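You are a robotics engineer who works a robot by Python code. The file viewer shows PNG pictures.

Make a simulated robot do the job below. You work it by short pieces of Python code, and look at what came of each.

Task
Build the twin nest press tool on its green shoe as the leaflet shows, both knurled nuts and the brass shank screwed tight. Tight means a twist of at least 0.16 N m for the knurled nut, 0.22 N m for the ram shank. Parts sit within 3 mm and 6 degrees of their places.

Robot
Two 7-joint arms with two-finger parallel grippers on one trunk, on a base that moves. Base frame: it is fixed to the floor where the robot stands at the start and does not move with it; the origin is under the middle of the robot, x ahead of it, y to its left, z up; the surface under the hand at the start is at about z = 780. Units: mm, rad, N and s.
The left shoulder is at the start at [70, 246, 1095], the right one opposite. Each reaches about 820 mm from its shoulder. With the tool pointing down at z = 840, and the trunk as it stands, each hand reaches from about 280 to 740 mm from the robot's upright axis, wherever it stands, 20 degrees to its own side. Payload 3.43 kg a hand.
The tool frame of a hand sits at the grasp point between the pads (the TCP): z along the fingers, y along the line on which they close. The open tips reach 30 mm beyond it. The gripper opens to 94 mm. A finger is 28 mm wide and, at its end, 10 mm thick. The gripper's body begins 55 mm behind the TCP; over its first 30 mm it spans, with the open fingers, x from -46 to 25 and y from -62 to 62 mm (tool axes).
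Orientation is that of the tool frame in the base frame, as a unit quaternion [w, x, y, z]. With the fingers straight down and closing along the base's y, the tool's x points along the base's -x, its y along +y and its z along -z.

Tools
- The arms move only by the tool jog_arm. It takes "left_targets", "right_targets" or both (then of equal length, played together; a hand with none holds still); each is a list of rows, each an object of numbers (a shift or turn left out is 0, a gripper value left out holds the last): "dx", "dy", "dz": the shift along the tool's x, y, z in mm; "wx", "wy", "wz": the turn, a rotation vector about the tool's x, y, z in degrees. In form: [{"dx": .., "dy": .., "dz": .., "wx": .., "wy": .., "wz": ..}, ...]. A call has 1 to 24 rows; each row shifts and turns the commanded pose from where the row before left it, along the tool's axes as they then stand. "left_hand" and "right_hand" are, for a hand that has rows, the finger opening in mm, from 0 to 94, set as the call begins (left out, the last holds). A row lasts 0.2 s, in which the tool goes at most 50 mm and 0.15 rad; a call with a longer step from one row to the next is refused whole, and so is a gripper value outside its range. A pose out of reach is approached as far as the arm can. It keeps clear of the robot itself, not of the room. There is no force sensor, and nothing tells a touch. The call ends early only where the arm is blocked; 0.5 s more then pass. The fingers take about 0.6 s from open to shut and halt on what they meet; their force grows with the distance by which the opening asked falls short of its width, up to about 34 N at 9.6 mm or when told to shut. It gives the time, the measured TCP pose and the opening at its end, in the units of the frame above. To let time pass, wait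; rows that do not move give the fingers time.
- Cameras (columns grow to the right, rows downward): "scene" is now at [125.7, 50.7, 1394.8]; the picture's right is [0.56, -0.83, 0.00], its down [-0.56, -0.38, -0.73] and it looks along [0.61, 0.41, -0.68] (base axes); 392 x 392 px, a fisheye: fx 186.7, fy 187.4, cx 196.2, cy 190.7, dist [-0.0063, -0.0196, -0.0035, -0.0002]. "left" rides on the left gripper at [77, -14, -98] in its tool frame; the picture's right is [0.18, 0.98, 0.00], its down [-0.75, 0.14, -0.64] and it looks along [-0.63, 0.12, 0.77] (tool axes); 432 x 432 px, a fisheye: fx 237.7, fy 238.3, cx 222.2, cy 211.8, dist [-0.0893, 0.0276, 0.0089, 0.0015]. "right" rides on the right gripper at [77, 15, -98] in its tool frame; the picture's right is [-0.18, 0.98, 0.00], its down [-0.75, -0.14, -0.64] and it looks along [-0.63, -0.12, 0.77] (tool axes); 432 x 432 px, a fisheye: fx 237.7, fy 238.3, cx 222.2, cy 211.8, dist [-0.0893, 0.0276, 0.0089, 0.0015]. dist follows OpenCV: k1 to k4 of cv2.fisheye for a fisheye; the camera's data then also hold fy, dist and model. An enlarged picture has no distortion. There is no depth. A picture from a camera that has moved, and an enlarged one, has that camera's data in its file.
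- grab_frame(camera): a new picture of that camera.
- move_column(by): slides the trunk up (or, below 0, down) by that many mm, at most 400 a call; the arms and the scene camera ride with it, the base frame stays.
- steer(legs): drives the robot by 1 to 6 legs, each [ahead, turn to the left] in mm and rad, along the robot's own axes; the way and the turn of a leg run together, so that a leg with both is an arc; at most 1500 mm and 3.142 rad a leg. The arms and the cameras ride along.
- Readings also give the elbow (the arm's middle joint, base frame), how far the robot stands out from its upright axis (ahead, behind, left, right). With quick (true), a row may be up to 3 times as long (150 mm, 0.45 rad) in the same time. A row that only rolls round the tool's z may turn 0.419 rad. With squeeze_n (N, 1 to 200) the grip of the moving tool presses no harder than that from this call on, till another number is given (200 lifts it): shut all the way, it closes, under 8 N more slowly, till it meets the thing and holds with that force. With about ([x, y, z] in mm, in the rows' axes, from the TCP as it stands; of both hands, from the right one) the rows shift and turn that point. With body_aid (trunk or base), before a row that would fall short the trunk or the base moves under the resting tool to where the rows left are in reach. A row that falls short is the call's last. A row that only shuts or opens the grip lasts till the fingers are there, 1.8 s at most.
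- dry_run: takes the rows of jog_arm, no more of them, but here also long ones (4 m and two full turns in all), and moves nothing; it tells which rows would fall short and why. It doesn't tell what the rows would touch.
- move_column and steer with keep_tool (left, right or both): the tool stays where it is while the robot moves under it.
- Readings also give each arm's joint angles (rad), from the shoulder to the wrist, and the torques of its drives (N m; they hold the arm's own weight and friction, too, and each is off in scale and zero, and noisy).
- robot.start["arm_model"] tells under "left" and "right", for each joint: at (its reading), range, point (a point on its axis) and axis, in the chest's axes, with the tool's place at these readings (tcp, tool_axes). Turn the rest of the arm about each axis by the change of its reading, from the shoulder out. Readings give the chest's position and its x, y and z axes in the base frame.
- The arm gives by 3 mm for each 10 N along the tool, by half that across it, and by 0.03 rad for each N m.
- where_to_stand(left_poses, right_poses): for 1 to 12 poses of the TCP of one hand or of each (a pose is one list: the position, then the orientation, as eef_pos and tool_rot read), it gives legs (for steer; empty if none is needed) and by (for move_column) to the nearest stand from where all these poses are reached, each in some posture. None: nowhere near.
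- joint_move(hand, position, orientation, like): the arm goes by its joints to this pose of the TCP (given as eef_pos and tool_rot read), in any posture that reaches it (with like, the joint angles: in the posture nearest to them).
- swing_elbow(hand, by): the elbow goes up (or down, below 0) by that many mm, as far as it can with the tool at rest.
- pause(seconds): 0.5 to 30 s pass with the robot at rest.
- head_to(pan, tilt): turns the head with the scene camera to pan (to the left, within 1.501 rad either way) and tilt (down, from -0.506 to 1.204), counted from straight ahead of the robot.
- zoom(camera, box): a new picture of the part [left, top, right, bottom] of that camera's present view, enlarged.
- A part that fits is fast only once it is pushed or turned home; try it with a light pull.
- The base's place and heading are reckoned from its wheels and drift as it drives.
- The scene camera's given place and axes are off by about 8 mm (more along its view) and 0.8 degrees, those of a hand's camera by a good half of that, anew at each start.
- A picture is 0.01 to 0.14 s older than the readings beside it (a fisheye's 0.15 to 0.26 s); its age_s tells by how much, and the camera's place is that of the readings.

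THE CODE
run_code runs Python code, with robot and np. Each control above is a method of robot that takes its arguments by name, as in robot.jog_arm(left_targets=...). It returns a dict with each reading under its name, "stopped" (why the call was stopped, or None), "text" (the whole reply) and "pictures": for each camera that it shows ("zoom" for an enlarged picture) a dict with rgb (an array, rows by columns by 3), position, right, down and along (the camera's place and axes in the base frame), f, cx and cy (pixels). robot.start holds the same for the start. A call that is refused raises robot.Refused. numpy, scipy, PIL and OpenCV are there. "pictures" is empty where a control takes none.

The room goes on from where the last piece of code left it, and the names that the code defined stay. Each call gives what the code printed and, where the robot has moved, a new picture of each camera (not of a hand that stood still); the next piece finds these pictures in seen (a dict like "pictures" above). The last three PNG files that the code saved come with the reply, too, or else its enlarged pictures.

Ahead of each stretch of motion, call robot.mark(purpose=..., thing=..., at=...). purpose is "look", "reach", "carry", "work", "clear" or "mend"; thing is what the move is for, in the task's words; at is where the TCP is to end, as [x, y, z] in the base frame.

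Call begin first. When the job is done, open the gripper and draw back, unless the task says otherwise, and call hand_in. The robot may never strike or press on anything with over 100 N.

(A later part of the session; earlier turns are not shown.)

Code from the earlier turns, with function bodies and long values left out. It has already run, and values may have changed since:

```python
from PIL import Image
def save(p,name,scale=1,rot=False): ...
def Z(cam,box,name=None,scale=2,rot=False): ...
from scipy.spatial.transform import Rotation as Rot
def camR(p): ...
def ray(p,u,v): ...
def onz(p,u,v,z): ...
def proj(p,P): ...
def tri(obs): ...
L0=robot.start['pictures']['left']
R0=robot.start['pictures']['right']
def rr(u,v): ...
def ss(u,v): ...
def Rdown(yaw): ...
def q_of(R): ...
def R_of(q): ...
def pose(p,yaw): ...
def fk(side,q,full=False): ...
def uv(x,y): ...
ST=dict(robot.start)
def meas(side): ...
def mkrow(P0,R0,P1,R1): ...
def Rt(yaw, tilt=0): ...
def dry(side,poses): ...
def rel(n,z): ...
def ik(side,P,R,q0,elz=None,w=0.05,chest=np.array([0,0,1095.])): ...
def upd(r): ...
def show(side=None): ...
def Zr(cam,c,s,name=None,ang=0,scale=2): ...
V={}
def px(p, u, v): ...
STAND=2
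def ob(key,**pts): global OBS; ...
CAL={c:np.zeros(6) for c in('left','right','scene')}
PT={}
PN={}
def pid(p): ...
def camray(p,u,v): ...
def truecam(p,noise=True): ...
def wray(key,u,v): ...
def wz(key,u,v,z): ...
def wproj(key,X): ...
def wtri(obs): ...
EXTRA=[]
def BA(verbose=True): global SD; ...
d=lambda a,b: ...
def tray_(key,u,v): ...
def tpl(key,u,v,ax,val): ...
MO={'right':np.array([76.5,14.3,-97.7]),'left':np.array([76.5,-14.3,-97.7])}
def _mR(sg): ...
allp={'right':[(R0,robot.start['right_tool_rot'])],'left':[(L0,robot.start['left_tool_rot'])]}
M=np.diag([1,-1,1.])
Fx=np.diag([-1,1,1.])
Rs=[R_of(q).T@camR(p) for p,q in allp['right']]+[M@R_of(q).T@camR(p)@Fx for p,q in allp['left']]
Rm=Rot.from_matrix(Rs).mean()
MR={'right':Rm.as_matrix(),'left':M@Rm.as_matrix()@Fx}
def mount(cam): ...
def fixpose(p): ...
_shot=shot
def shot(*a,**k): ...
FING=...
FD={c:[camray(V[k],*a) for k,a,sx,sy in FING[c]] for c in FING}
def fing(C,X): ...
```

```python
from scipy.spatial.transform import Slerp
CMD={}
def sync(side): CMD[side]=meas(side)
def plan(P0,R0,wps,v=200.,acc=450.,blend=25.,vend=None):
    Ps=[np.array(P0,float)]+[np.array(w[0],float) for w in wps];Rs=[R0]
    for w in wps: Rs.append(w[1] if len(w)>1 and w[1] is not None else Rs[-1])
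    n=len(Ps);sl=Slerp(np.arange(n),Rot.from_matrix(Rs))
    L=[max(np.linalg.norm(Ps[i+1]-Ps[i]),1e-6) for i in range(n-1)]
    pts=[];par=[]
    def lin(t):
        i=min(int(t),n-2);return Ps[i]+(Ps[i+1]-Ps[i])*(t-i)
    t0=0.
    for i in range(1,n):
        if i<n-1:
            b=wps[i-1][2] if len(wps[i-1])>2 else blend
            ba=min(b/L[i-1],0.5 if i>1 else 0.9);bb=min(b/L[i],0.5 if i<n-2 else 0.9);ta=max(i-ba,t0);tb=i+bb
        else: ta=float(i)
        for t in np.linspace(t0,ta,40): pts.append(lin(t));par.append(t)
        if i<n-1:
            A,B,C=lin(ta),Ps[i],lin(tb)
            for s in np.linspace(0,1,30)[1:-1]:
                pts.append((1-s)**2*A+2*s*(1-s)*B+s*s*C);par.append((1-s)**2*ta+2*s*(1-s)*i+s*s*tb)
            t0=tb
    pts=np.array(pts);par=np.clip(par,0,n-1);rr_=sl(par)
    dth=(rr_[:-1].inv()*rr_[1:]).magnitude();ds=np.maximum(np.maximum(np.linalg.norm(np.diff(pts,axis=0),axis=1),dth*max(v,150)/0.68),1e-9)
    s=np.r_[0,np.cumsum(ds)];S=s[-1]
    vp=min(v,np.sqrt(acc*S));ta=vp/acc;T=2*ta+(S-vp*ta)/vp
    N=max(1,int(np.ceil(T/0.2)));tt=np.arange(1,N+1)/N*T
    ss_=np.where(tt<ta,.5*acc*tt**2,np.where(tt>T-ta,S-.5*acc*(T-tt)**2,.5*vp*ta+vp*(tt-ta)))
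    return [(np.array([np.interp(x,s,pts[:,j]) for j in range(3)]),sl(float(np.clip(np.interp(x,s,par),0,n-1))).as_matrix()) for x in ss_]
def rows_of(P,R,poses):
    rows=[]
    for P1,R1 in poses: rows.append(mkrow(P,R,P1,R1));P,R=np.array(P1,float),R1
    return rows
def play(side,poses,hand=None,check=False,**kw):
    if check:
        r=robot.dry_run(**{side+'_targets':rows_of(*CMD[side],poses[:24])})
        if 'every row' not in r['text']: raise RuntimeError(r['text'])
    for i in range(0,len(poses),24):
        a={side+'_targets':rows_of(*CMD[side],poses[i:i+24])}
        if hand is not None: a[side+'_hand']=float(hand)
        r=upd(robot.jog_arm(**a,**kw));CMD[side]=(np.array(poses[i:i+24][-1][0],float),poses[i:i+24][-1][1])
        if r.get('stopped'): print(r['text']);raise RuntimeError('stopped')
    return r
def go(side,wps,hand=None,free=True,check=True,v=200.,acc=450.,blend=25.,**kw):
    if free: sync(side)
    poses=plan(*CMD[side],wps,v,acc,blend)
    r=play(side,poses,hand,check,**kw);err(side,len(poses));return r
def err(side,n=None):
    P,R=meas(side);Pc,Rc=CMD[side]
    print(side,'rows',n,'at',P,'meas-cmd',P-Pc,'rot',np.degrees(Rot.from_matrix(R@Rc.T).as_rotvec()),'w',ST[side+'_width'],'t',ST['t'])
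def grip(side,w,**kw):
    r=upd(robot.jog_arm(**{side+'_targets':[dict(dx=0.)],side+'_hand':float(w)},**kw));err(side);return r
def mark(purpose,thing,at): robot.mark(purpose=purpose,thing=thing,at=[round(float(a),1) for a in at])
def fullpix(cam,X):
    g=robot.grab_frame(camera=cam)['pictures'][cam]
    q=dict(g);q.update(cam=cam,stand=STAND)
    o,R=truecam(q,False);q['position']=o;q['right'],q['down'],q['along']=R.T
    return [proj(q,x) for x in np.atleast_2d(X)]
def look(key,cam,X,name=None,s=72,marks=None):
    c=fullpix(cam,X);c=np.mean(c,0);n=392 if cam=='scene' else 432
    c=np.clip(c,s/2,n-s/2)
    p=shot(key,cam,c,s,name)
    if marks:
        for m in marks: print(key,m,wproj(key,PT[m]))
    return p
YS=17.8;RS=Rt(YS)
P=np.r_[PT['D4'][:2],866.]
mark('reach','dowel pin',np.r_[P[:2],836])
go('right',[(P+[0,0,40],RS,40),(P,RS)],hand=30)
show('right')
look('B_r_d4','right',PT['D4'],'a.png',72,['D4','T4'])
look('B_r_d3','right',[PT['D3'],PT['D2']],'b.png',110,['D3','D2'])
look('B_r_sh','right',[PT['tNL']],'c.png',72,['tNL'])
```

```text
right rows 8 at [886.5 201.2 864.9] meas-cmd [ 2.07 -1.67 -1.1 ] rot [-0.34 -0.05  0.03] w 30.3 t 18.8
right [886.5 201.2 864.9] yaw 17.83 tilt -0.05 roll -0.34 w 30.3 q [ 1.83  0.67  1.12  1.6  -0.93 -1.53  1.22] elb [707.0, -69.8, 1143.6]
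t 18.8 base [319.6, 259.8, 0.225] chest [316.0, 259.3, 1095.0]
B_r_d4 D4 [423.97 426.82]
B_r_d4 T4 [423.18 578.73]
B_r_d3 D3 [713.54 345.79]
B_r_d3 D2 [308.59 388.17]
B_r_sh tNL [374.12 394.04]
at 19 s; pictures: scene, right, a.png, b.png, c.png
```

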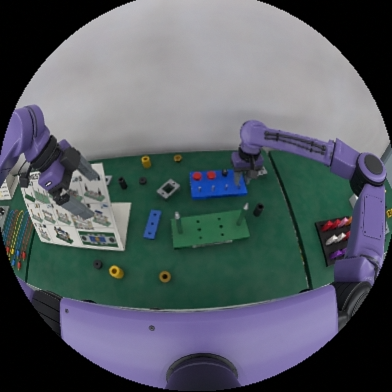

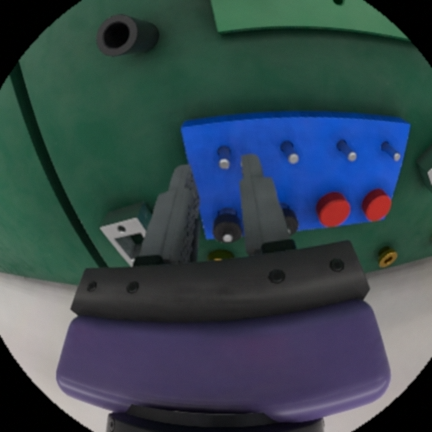

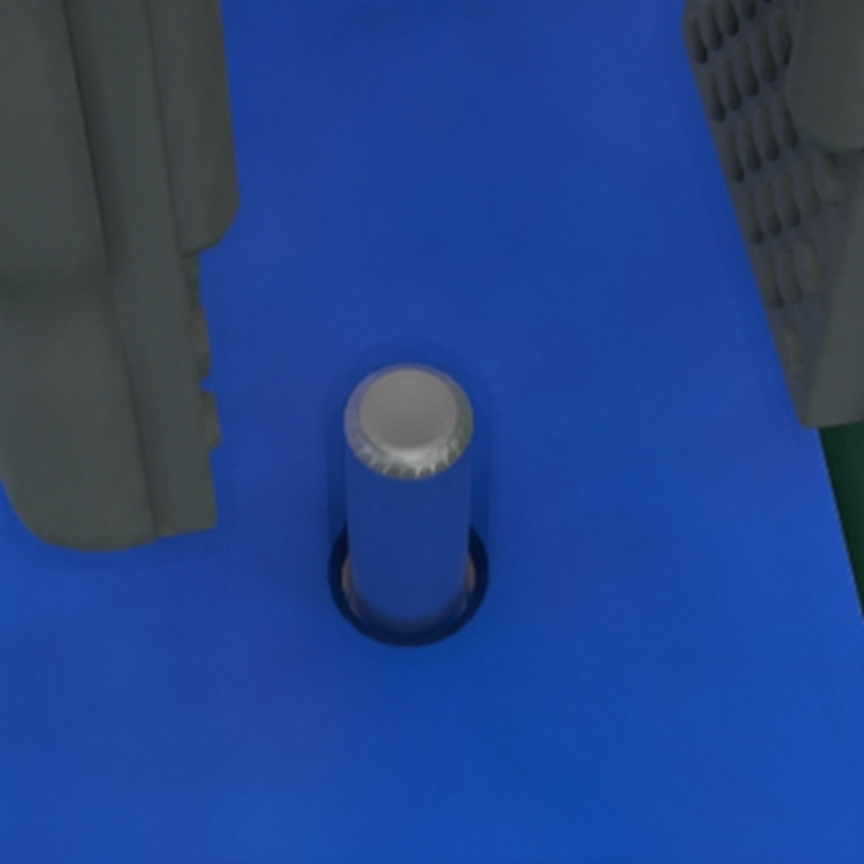

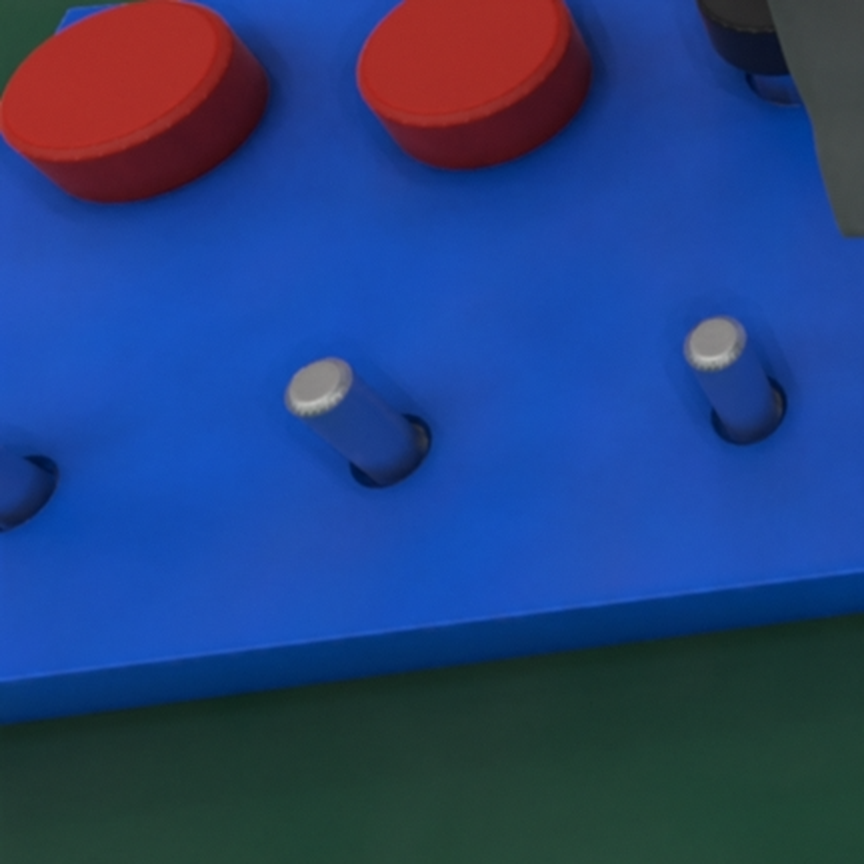

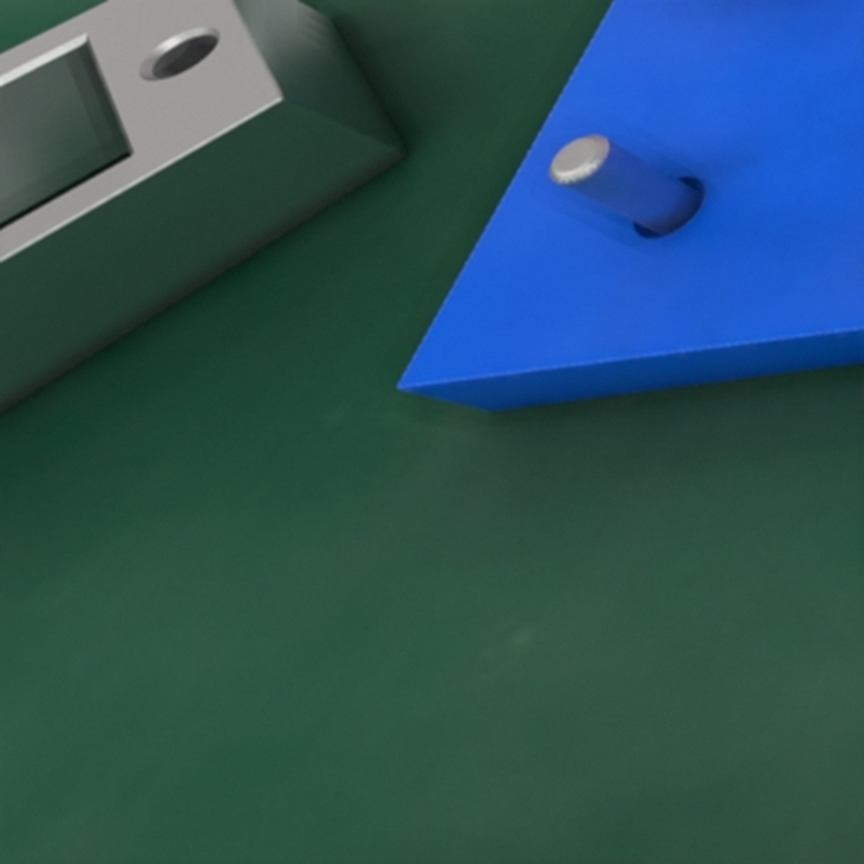

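```python
p=V['B_r_d4'];print(p['pos_rep']-p['position'],np.degrees(Rot.from_matrix(p['R_rep']@camR(p).T).as_rotvec()))
r=robot.grab_frame(camera='right');print(r['text'],r.keys())
ob('B_r_d4',D4=(409,409),T4=(409,573))
ob('B_r_d3',D3=(714,340),D2=(317,383),T3=(749,410),T2=(390,451))
ob('B_r_sh',D1=(578,158),tNL=(397,388),T1=(669,207))
BA()
for n in ['LF','LC','RC','RN','RF','PL','PR','PLs','D1','D4','T4','U1']: print(n,PT[n],SD[n])
print(PN[pid(p)])
def dia(key,a,b,z): return np.linalg.norm(wz(key,*a,z)-wz(key,*b,z))
print('dowel',dia('B_r_d4',(345,421),(474,421),PT['D4'][2]-1),'tray hole',dia('B_r_d4',(329,573),(489,573),PT['T4'][2]))
print('shoe hole',dia('A_r_postR',(73,740),(134,730),800.4),dia('A_r_postR',(80,740),(130,730),799.5),'centre',dia('A_r_postR',(48,512),(118,502),800.4),'post',dia('A_r_postR',(356,385),(478,385),909),'stud',dia('A_r_postR',(383,385),(449,385),928))
```

```text
[-0.89  0.25 -0.67] [ 0.03 -0.01 -0.02]
taken dict_keys(['stopped', 'text', 'taken', 'pictures'])
left [ 1.92 -0.14 -8.16] [ 0.16  0.32 -0.39] sd [0.42 0.43 1.21] [0.1  0.12 0.12]
right [ 2.21 -0.77 -3.18] [ 0.2  -0.09 -0.44] sd [0.31 0.48 1.15] [0.14 0.1  0.09]
scene [-5.06  3.35 14.71] [-0.09 -0.3   0.05] sd [1.93 1.78 1.91] [0.19 0.19 0.16]
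rms mm 0.2932803807338555 worst [('A_s_shoe', 'PRs', np.float64(0.69)), ('A_s_tray', 'T3', np.float64(0.69)), ('A_l_shoe', 'sFR', np.float64(0.65)), ('A_s_tray', 'T4', np.float64(0.62)), ('A_l_shoe', 'sFL', np.float64(0.56))] chi2 74 n 216
pose noise rms [0.1  0.12 0.3  0.72 0.29 0.5 ]
LF [719.79 333.25 799.74] [0.72 0.47 0.94]
LC [692.15 324.33 799.74] [0.74 0.5  0.94]
RC [714.18 255.43 799.74] [0.76 0.42 0.94]
RN [686.48 246.66 799.75] [0.78 0.45 0.94]
RF [741.93 264.47 799.75] [0.74 0.41 0.94]
PL [673.01 383.81 929.71] [0.63 0.54 0.9 ]
PR [733.31 196.68 929.7 ] [0.73 0.35 0.91]
PLs [673.01 383.82 909.1 ] [0.63 0.54 0.9 ]
D1 [847.22 349.25 817.  ] [0.66 0.44 0.93]
D4 [885.95 203.83 817.04] [0.75 0.35 0.94]
T4 [885.42 203.65 795.77] [0.78 0.37 0.95]
U1 [937.21 264.03 825.79] [0.84 0.44 1.07]
[-0.09 -0.21  0.31  0.    0.   -0.  ]
dowel 8.028940403395934 tray hole 10.873153427577329
shoe hole 10.058759368039974 8.26361903483794 centre 12.37009095252434 post 15.853317057982881 stud 7.92732486532289
at 19 s; pictures: none, as the robot has not moved
```

```python
P=np.r_[(PT['D4'][:2]*2+PT['T4'][:2])/3,837.3]
mark('reach','dowel pin',P)
go('right',[(P,RS)],v=80,acc=250)
look('C_r_d4','right',PT['D4']-[0,0,8],'a.png',72,['D4','T4'])
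look('C_r_d3','right',[PT['D3'],PT['D2']],'b.png',120,['D3','D2'])
```

```text
right rows 4 at [882.6 204.  836.8] meas-cmd [-3.18  0.23 -0.5 ] rot [0.11 0.02 0.03] w 30.3 t 20.1
C_r_d4 D4 [415.67 340.83]
C_r_d4 T4 [411.52 556.55]
C_r_d3 D3 [715.7  369.75]
C_r_d3 D2 [298.04 411.97]
at 20 s; pictures: scene, right, a.png, b.png
```

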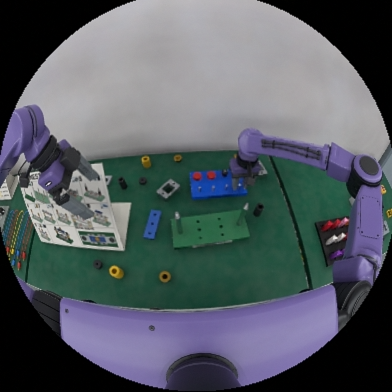

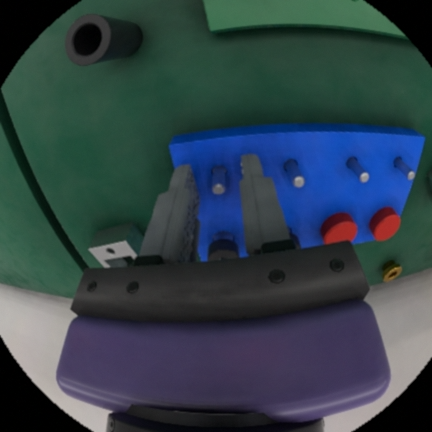

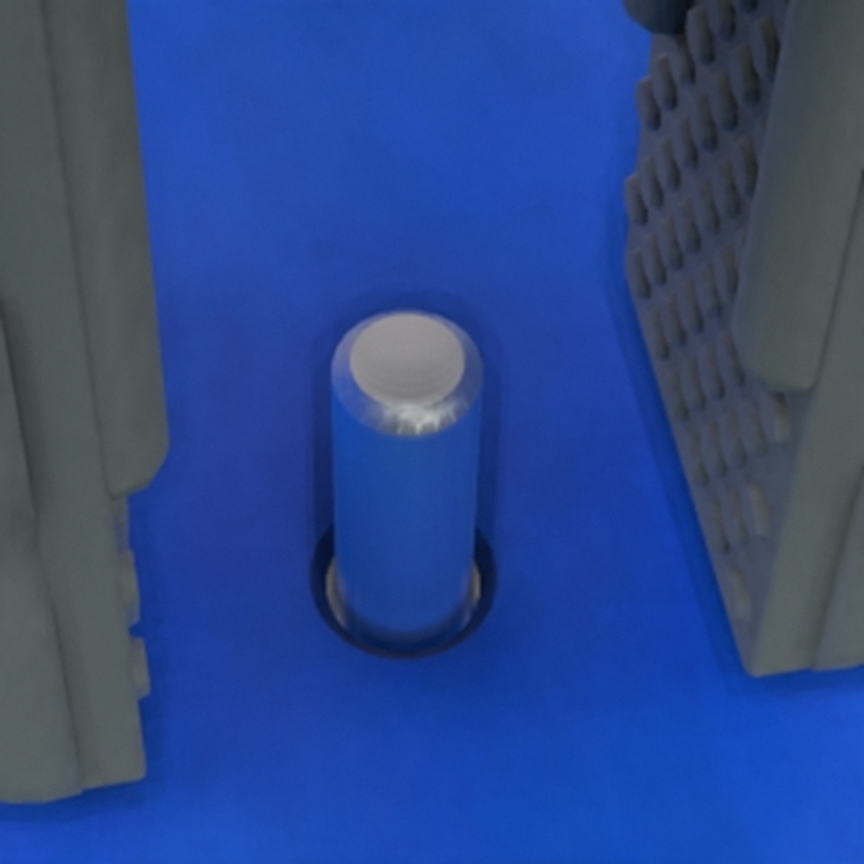

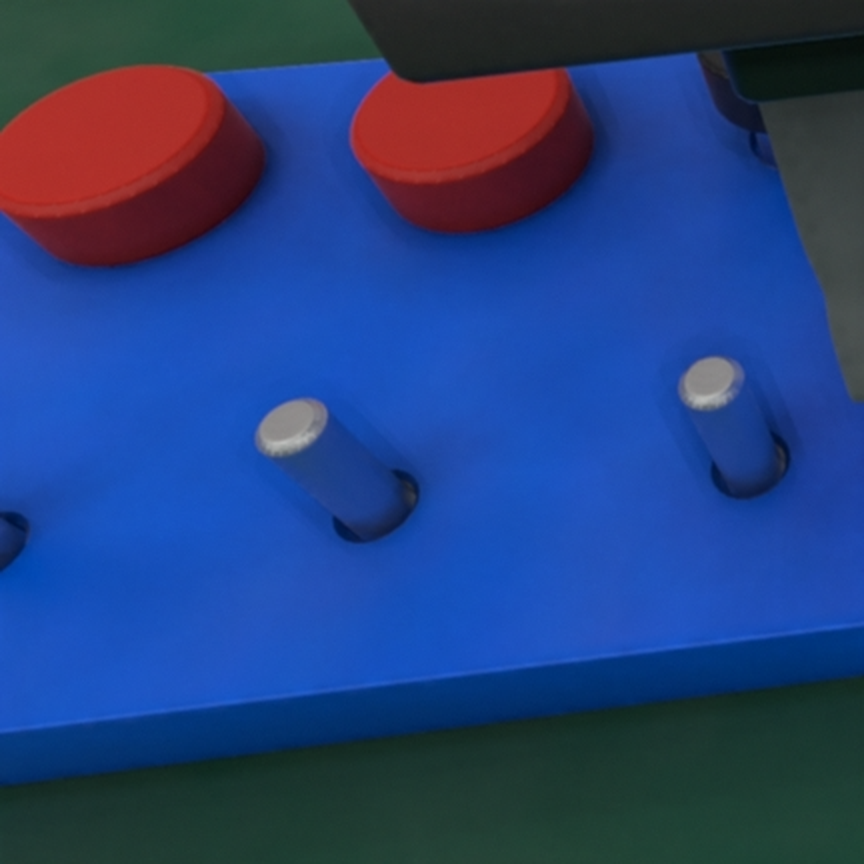

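```python
def fixpose(p,force=False):
    if p['cam']=='scene' or ('pos_rep' in p and not force): return
    if 'pos_rep' not in p: p['pos_rep']=np.array(p['position']);p['R_rep']=camR(p)
    Rt_=Rot.from_matrix([p['tR'],p['R_rep']@MR[p['cam']].T]).mean().as_matrix()
    p['tR2']=Rt_;p['position']=(p['tP']+Rt_@MO[p['cam']]+p['pos_rep'])/2;Rc=Rt_@MR[p['cam']]
    p['right'],p['down'],p['along']=Rc.T
for p in V.values(): fixpose(p,True)
PN.clear();SIGP=0.55;SIGR=0.0015
ob('C_r_d4',D4=(407,360),T4=(403,578))
ob('C_r_d3',D3=(709,378),D2=(290,423),T3=(750,463),T2=(376,505))
BA()
def toolpose(key):
    p=V[key];o,R=truecam(p);c=CAL[p['cam']]
    Rm=MR[p['cam']]@Rot.from_rotvec(c[3:]).as_matrix();om=MO[p['cam']]+MR[p['cam']]@c[:3]
    Rt_=R@Rm.T;return o-Rt_@om,Rt_
for k in ['A_r_shoe','B_r_d4','C_r_d4']:
    P,R=toolpose(k);p=V[k];print(k,'true',P,'tcp reading',p['tP']-P,'cam reading',p['pos_rep']-p['tR2']@MO['right']-P)
for n in ['LF','RF','PR','D1','T1','D2','T2','D3','T3','D4','T4']: print(n,PT[n],SD[n])
P,R=toolpose('C_r_d4');print('dowel top in tool',R.T@(PT['D4']-P),R.T@(PT['T4']-P))
```

```text
left [ 2.15 -0.14 -7.12] [ 0.19  0.23 -0.39] sd [0.47 0.47 1.25] [0.12 0.14 0.13]
right [ 1.77 -0.65 -2.32] [ 0.29  0.04 -0.32] sd [0.37 0.52 1.18] [0.16 0.12 0.1 ]
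scene [-4.16  3.06 16.11] [-0.15 -0.37  0.11] sd [2.01 1.91 2.  ] [0.19 0.19 0.17]
rms mm 0.2550582771430274 worst [('A_s_tray', 'T4', np.float64(0.65)), ('A_s_tray', 'T3', np.float64(0.65)), ('A_s_shoe', 'PRs', np.float64(0.61)), ('s1_tray', 'T4', np.float64(0.57)), ('A_l_shoe', 'sFL', np.float64(0.53))] chi2 64 n 228
pose noise rms [0.37 0.21 0.57 0.86 0.4  0.56]
A_r_shoe true [ 812.89  197.42 1059.58] tcp reading [0.11 0.08 1.52] cam reading [-0.86 -0.21  0.86]
B_r_d4 true [885.47 201.22 865.23] tcp reading [ 1.03 -0.02 -0.33] cam reading [ 0.14  0.23 -1.  ]
C_r_d4 true [882.88 203.98 837.07] tcp reading [-0.28  0.02 -0.27] cam reading [-0.75  0.68 -0.21]
LF [719.55 333.2  799.87] [0.77 0.53 1.03]
RF [741.6  264.59 799.88] [0.78 0.47 1.03]
PR [733.28 196.8  929.32] [0.78 0.45 0.99]
D1 [846.58 349.1  817.14] [0.72 0.49 1.  ]
T1 [846.54 348.97 795.96] [0.74 0.49 1.01]
D2 [859.37 300.73 817.16] [0.72 0.45 1.  ]
T2 [859.06 300.62 795.94] [0.75 0.45 1.01]
D3 [872.01 252.44 817.18] [0.75 0.41 1.  ]
T3 [871.68 252.23 795.95] [0.78 0.41 1.01]
D4 [884.99 204.06 817.18] [0.8  0.41 1.  ]
T4 [884.36 203.96 795.96] [0.82 0.43 1.02]
dowel top in tool [-2.02 -0.62 19.89] [-1.37 -0.58 41.12]
at 20 s; pictures: none, as the robot has not moved
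```

```python
grip('right',0)
look('D_r_d4','right',PT['D4']-[0,0,8],'a.png',72,['D4','T4'])
```

```text
right rows None at [882.6 204.1 836.3] meas-cmd [-3.18  0.33 -1.  ] rot [0.11 0.02 0.03] w 6.8 t 20.7
D_r_d4 D4 [422.71 336.14]
D_r_d4 T4 [418.12 553.73]
at 21 s; pictures: scene, right, a.png
```

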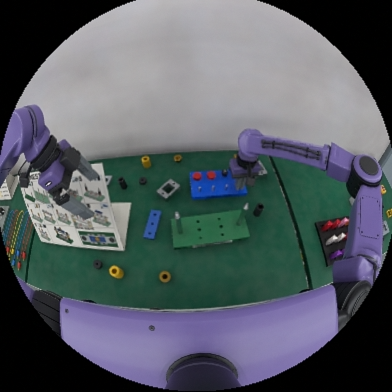

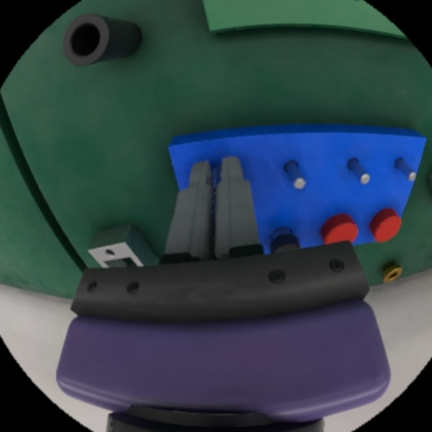

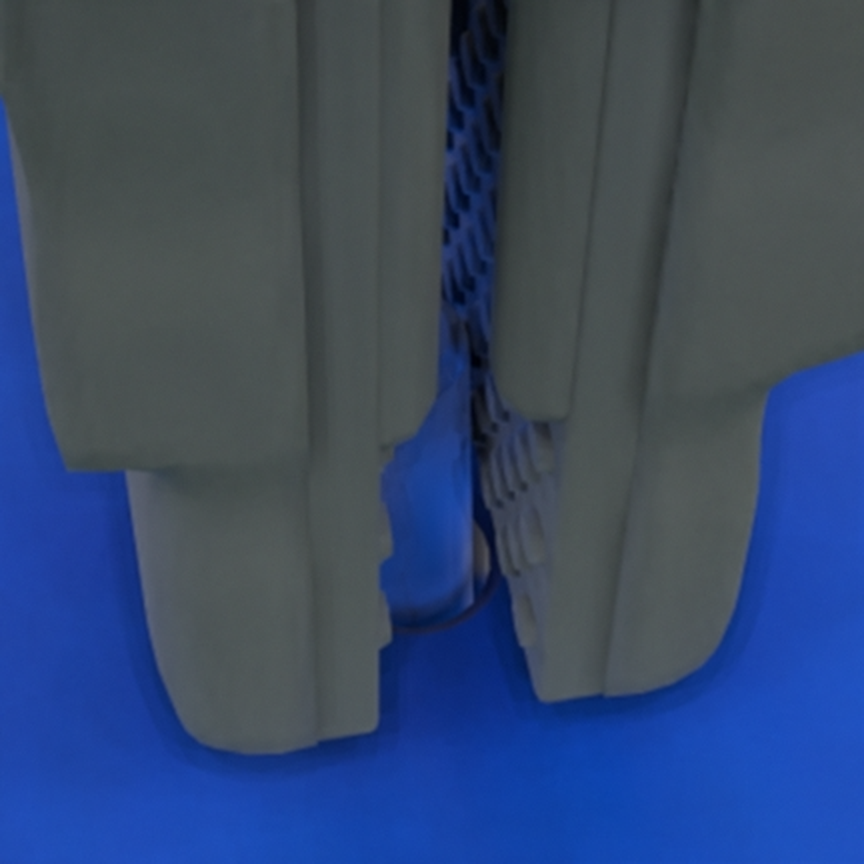

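```python
_go=go
def go(side,wps,hand=None,free=False,**k): return _go(side,wps,hand=hand,free=free,**k)
def rebase(side,d): CMD[side]=(CMD[side][0]+np.array(d,float),CMD[side][1])
rebase('right',[-2.0,0.6,-0.3])
P0=CMD['right'][0].copy()
P=np.r_[PT['RF'][:2],864.]-RS@np.array([-1.7,0,0])
mark('carry','dowel pin',np.r_[P[:2],836])
go('right',[(np.r_[P0[:2],895],RS,30),(np.r_[P[:2],895],RS,25),(P,RS)],v=160)
look('E_r','right',PT['RF']+[0,0,8],'a.png',72,['RF'])
look('E_r2','right',[PT['RC'],PT['RN']],'b.png',100,['RC','RN'])
look('E_l','left',PT['RF']+[0,0,10],'c.png',72,['RF','RC','RN'])
look('E_r3','right',[PT['LF'],PT['LC']],None,100,['LF','LC'])
```

```text
right rows 9 at [737.3 264.6 863.7] meas-cmd [-2.68  0.53 -0.3 ] rot [0.11 0.02 0.03] w 6.8 t 23.3
E_r RF [427.91 472.98]
E_r2 RC [382.16 220.04]
E_r2 RN [442.9  516.15]
E_l RF [416.3 451.2]
E_l RC [555.92 481.5 ]
E_l RN [697.57 513.03]
E_r3 LF [526.94 229.61]
E_r3 LC [508.58 471.94]
at 23 s; pictures: scene, right, a.png, b.png, c.png
```

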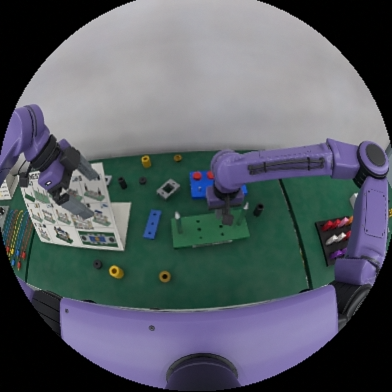

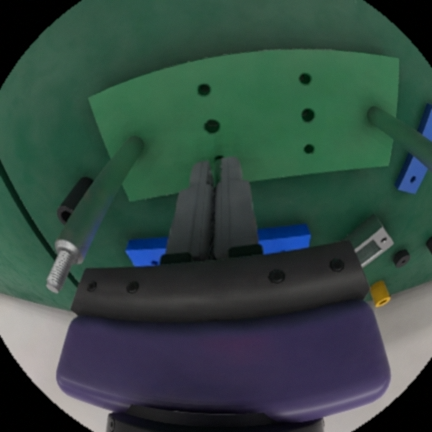

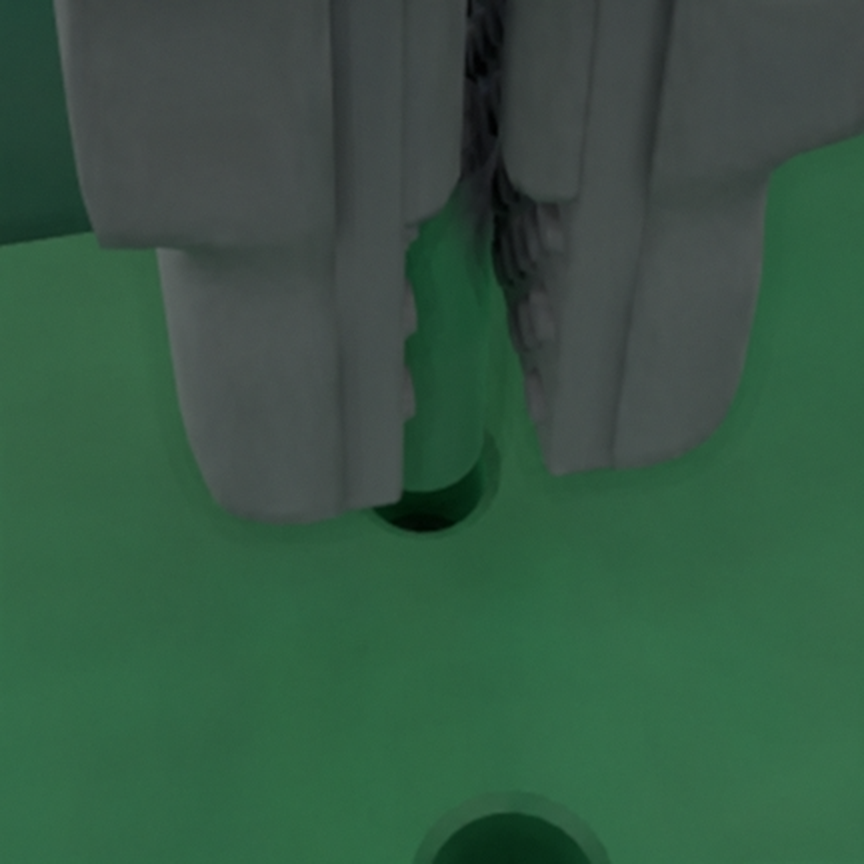

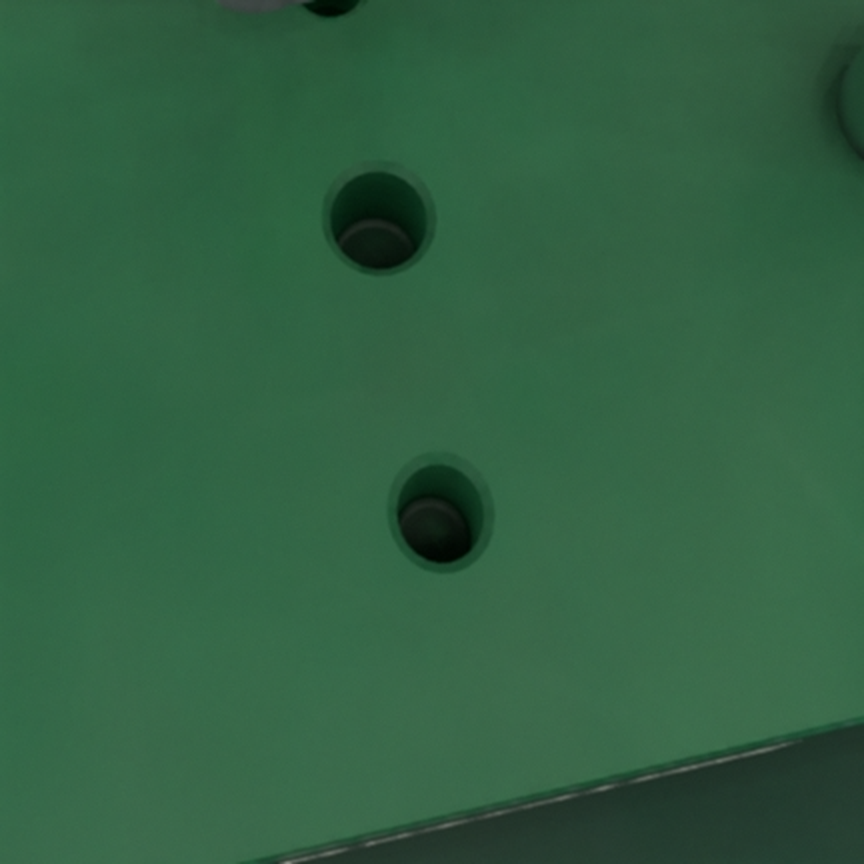

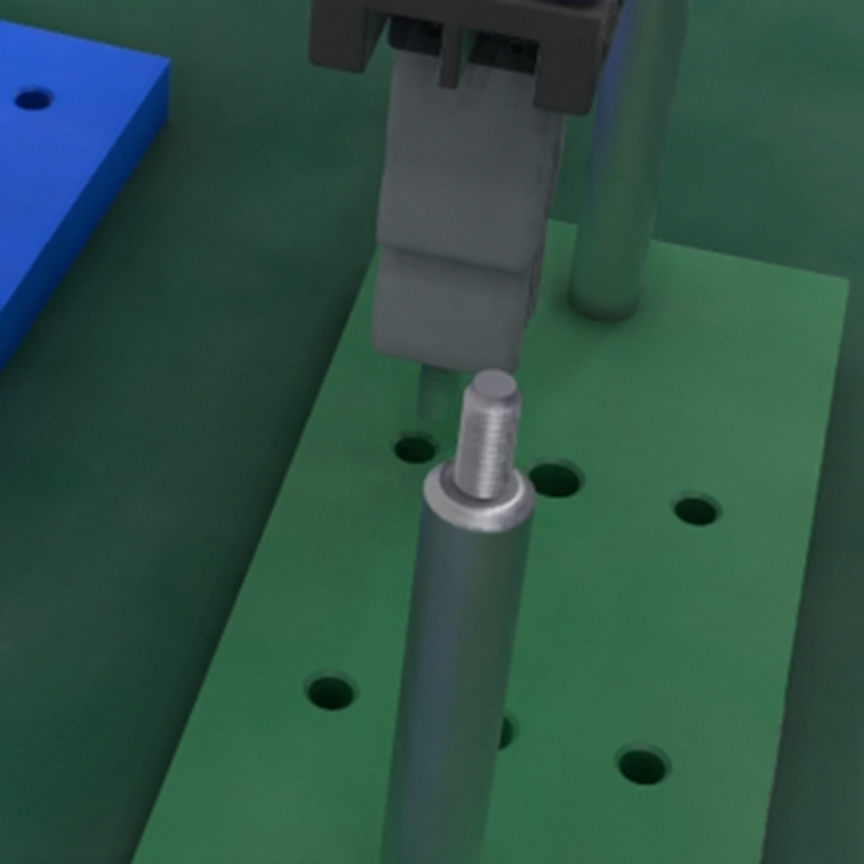

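```python
from PIL import ImageDraw,ImageOps
def disp(key):
    p=V[key];im=Image.fromarray(p['rgb'])
    if p['rot']: im=im.rotate(180)
    return im.resize((im.width*p['scale'],im.height*p['scale']),Image.BICUBIC)
def circ(C,r,n=60,ax=None):
    t=np.linspace(0,2*np.pi,n);return np.array(C)+r*np.c_[np.cos(t),np.sin(t),0*t]
def crop(key,c,h,name,curves=(),pts=(),enh=True,out=800,grid=True):
    im=disp(key);x0,y0=int(c[0]-h),int(c[1]-h);k=out/(2*h)
    im=im.crop((x0,y0,x0+2*h,y0+2*h))
    if enh:
        a=np.asarray(im).astype(float);lo,hi=np.percentile(a,[0.5,99.7]);im=Image.fromarray(np.clip((a-lo)/(hi-lo)*255,0,255).astype(np.uint8))
    im=im.resize((out,out),Image.BICUBIC);d=ImageDraw.Draw(im)
    T=lambda q:((q[0]-x0+.5)*k-.5,(q[1]-y0+.5)*k-.5)
    cols=['red','yellow','cyan','magenta','white','orange']
    for i,cv in enumerate(curves):
        for q in wproj(key,cv):
            x,y=T(q);d.ellipse((x-1,y-1,x+1,y+1),fill=cols[i%6])
    for X in pts:
        x,y=T(wproj(key,X));d.line((x-6,y,x+6,y),fill='red');d.line((x,y-6,x,y+6),fill='red')
    if grid:
        st=20 if h<=110 else 50 if h<=260 else 100
        for g in range((x0//st+1)*st,x0+2*h,st): x=T((g,0))[0];d.line((x,0,x,10),fill='white');d.text((x+2,10),str(g),fill='white')
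        for g in range((y0//st+1)*st,y0+2*h,st): y=T((0,g))[1];d.line((0,y,10,y),fill='white');d.text((12,y-4),str(g),fill='white')
    im.save(name)
ob('E_r2',RC=(379,217),RN=(441,512),)
ob('E_l',RF=(415,448),RC=(555,479),RN=(696,510),LF=(331,691),LN=(643,765),PL=(494,383),sNR=(849,281),T4=(33,98),tNR=(169,60))
crop('E_l',(430,420),80,'a.png');crop('E_r',(430,430),130,'b.png');save(V['E_r3'],'c.png',2,True)
```

```text
at 23 s; pictures: a.png, b.png, c.png
```

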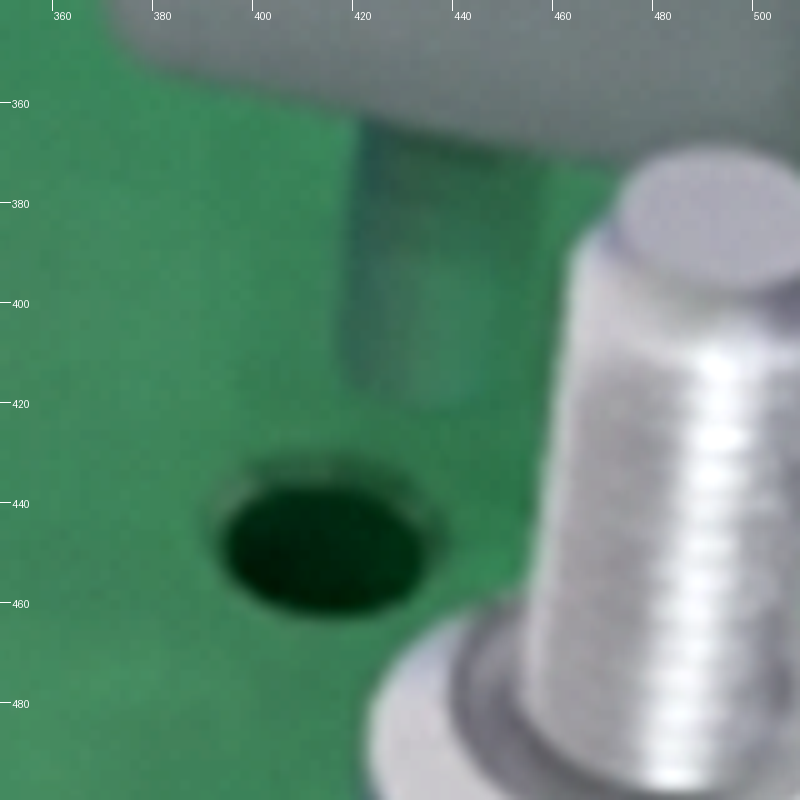

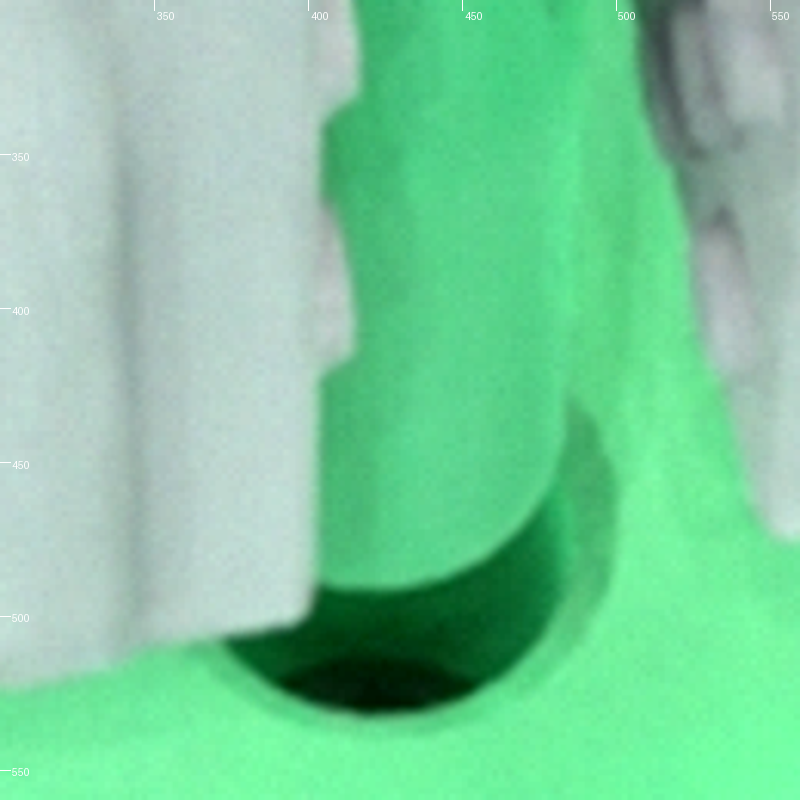

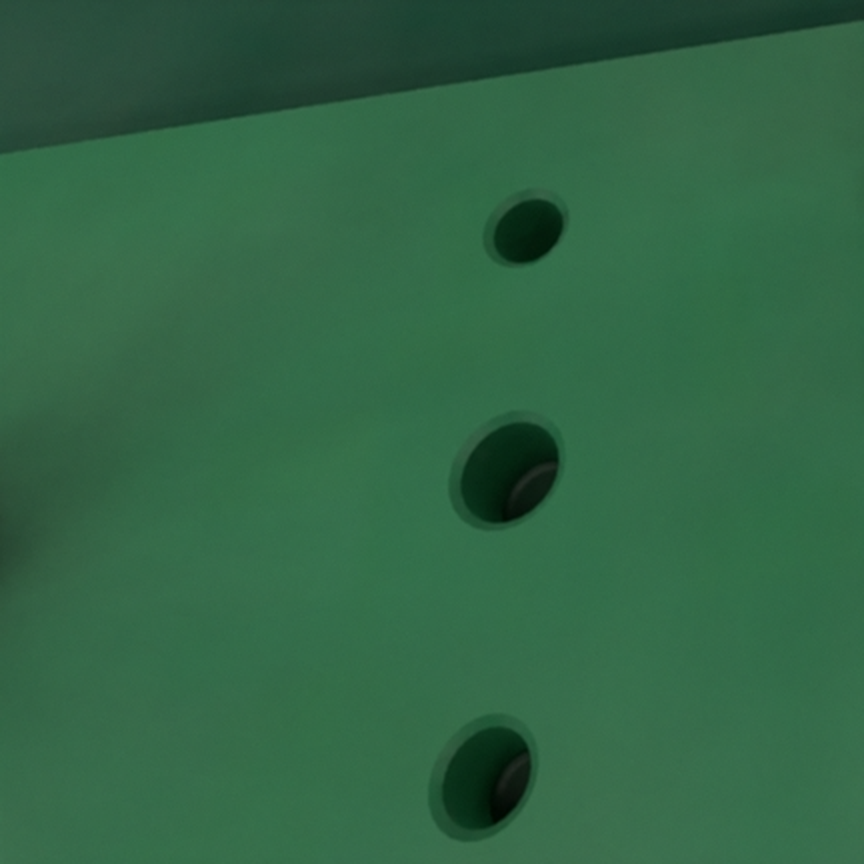

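```python
ob('E_r3',LF=(526,228),LC=(507,470),LN=(483,778))
ob('E_l',RF=(414.5,446),RC=(555.5,477),RN=(696.5,508),LF=(331,689),LN=(643,764))
BA()
X,e=wtri([('E_r',422,436),('E_l',435,408)]);print(X,e)
P,R=toolpose('E_r');print('tool',P,'cmd',CMD['right'][0],'dowel rim in tool',R.T@(X-P),'hole',PT['RF'],'hole-dowel',PT['RF']-X)
print(np.degrees(Rot.from_matrix(R@RS.T).as_rotvec()))
crop('E_r',(430,430),130,'b.png',[circ(X,4),circ(PT['RF'],5.1),circ(PT['RF']-[0,0,1],4.15)])
crop('E_l',(430,420),80,'a.png',[circ(X,4),circ(PT['RF'],5.1),circ(X+[0,0,10],4)])
crop('E_r2',(441,515),80,'c.png',[circ(PT['RN'],5.1),circ(PT['RN']-[0,0,1],4.15),circ(PT['RN']-[0,0,16],4.15)])
```

```text
left [ 2.21 -0.08 -7.33] [ 0.21  0.22 -0.38] sd [0.4  0.42 1.17] [0.1  0.12 0.12]
right [ 1.81 -0.61 -2.54] [ 0.29  0.02 -0.28] sd [0.36 0.5  1.11] [0.15 0.11 0.1 ]
scene [-4.22  2.77 16.09] [-0.16 -0.37  0.14] sd [1.95 1.84 1.92] [0.19 0.19 0.16]
rms mm 0.25144810190050587 worst [('A_s_tray', 'T3', np.float64(0.64)), ('A_s_tray', 'T4', np.float64(0.64)), ('A_s_shoe', 'PRs', np.float64(0.62)), ('s1_tray', 'T4', np.float64(0.58)), ('A_l_shoe', 'sFR', np.float64(0.53))] chi2 68 n 256
pose noise rms [0.32 0.17 0.51 0.74 0.34 0.51]
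[738.04 264.44 812.05] [0.26 0.26]
tool [736.78 264.17 864.02] cmd [739.98 264.07 864.  ] dowel rim in tool [-1.29 -0.31 51.97] hole [741.6  264.67 800.23] hole-dowel [  3.56   0.23 -11.82]
[ 0.2   0.07 -0.03]
at 23 s; pictures: b.png, a.png, c.png
```

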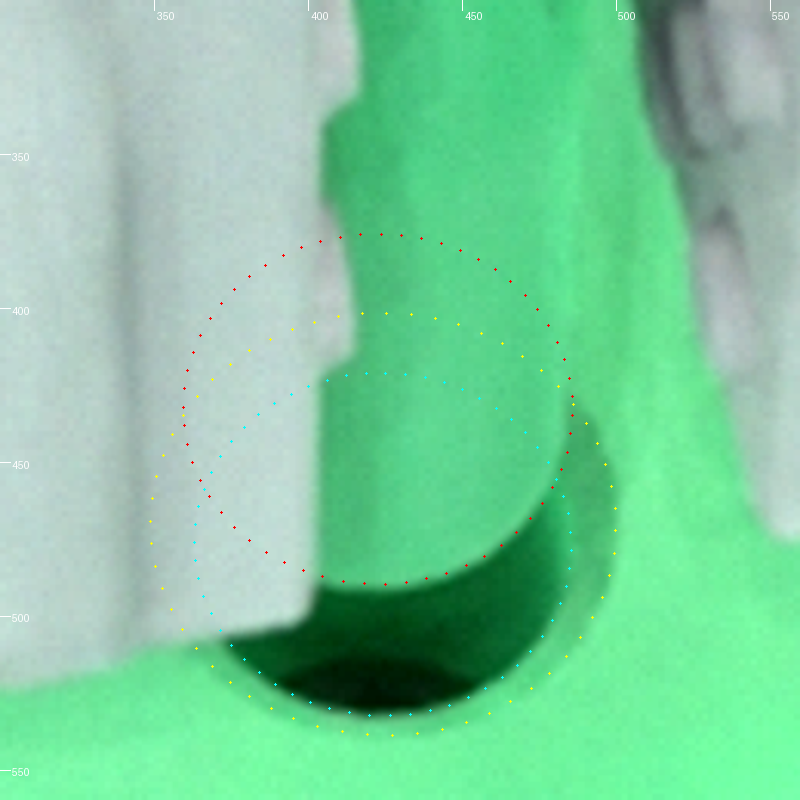

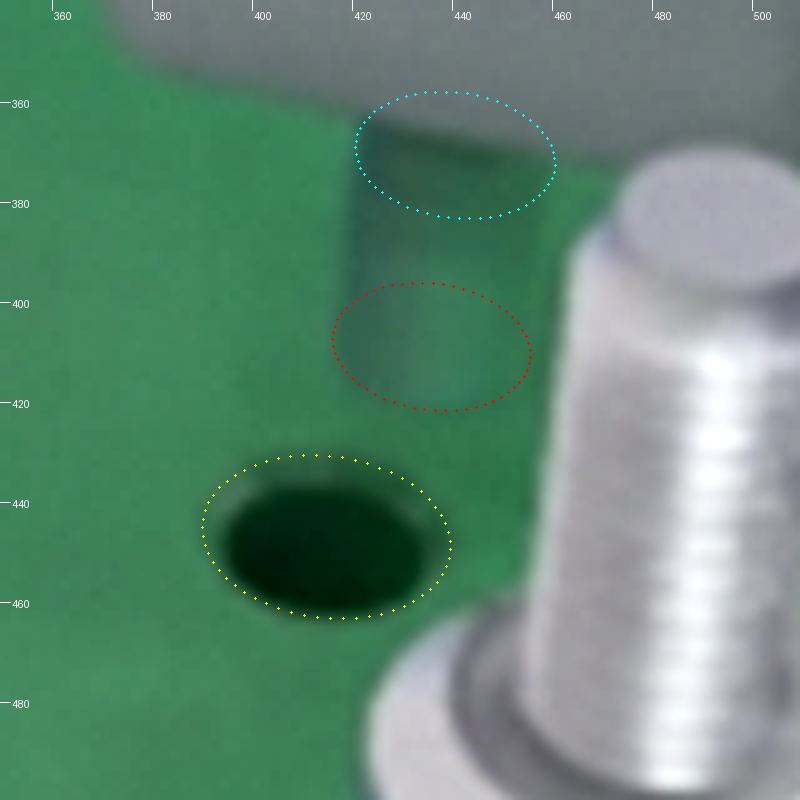

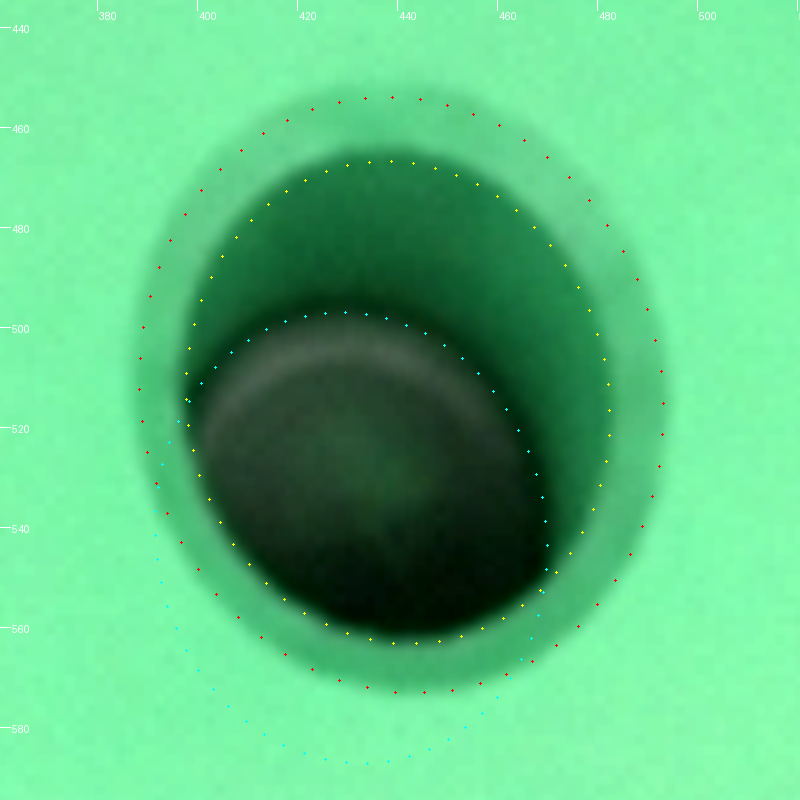

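```python
LOG=[]
def jog(side,d,hand=None,v=60,acc=200,R=None,**k):
    P,R0_=CMD[side];return go(side,[(P+np.array(d,float),R0_ if R is None else R)],hand=hand,v=v,acc=acc,check=False,**k)
DIN=np.array([-1.29,-0.2,52.])
jog('right',[3.56,0.23,-9.0])
look('F_r','right',PT['RF']+[0,0,8],None,72)
look('F_r2','right',[PT['RC'],PT['RN']],'b.png',100,['RC','RN'])
look('F_l','left',PT['RF']+[0,0,10],None,72,['RF','RC','RN'])
look('F_r3','right',[PT['LF'],PT['LC']],'c.png',100,['LF','LC','LN'])
c=wproj('F_l',PT['RF']);crop('F_l',c-[0,20],80,'a.png',[circ(PT['RF'],5.2)])
print(ST['chest position'],ST['right_joint torques'])
```

```text
right rows 3 at [741.6 264.5 855.6] meas-cmd [-1.94  0.2   0.6 ] rot [0.11 0.02 0.03] w 6.8 t 24.2
F_r2 RC [378.52 214.01]
F_r2 RN [443.17 528.05]
F_l RF [415.94 450.88]
F_l RC [555.41 481.38]
F_l RN [697.02 512.61]
F_r3 LF [534.19 228.47]
F_r3 LC [510.25 478.38]
F_r3 LN [478.99 801.35]
[316.5, 259.8, 1094.5] [13.45, -1.29, 8.57, -2.59, -0.1, -0.1, 0.13]
at 24 s; pictures: scene, right, b.png, c.png, a.png
```

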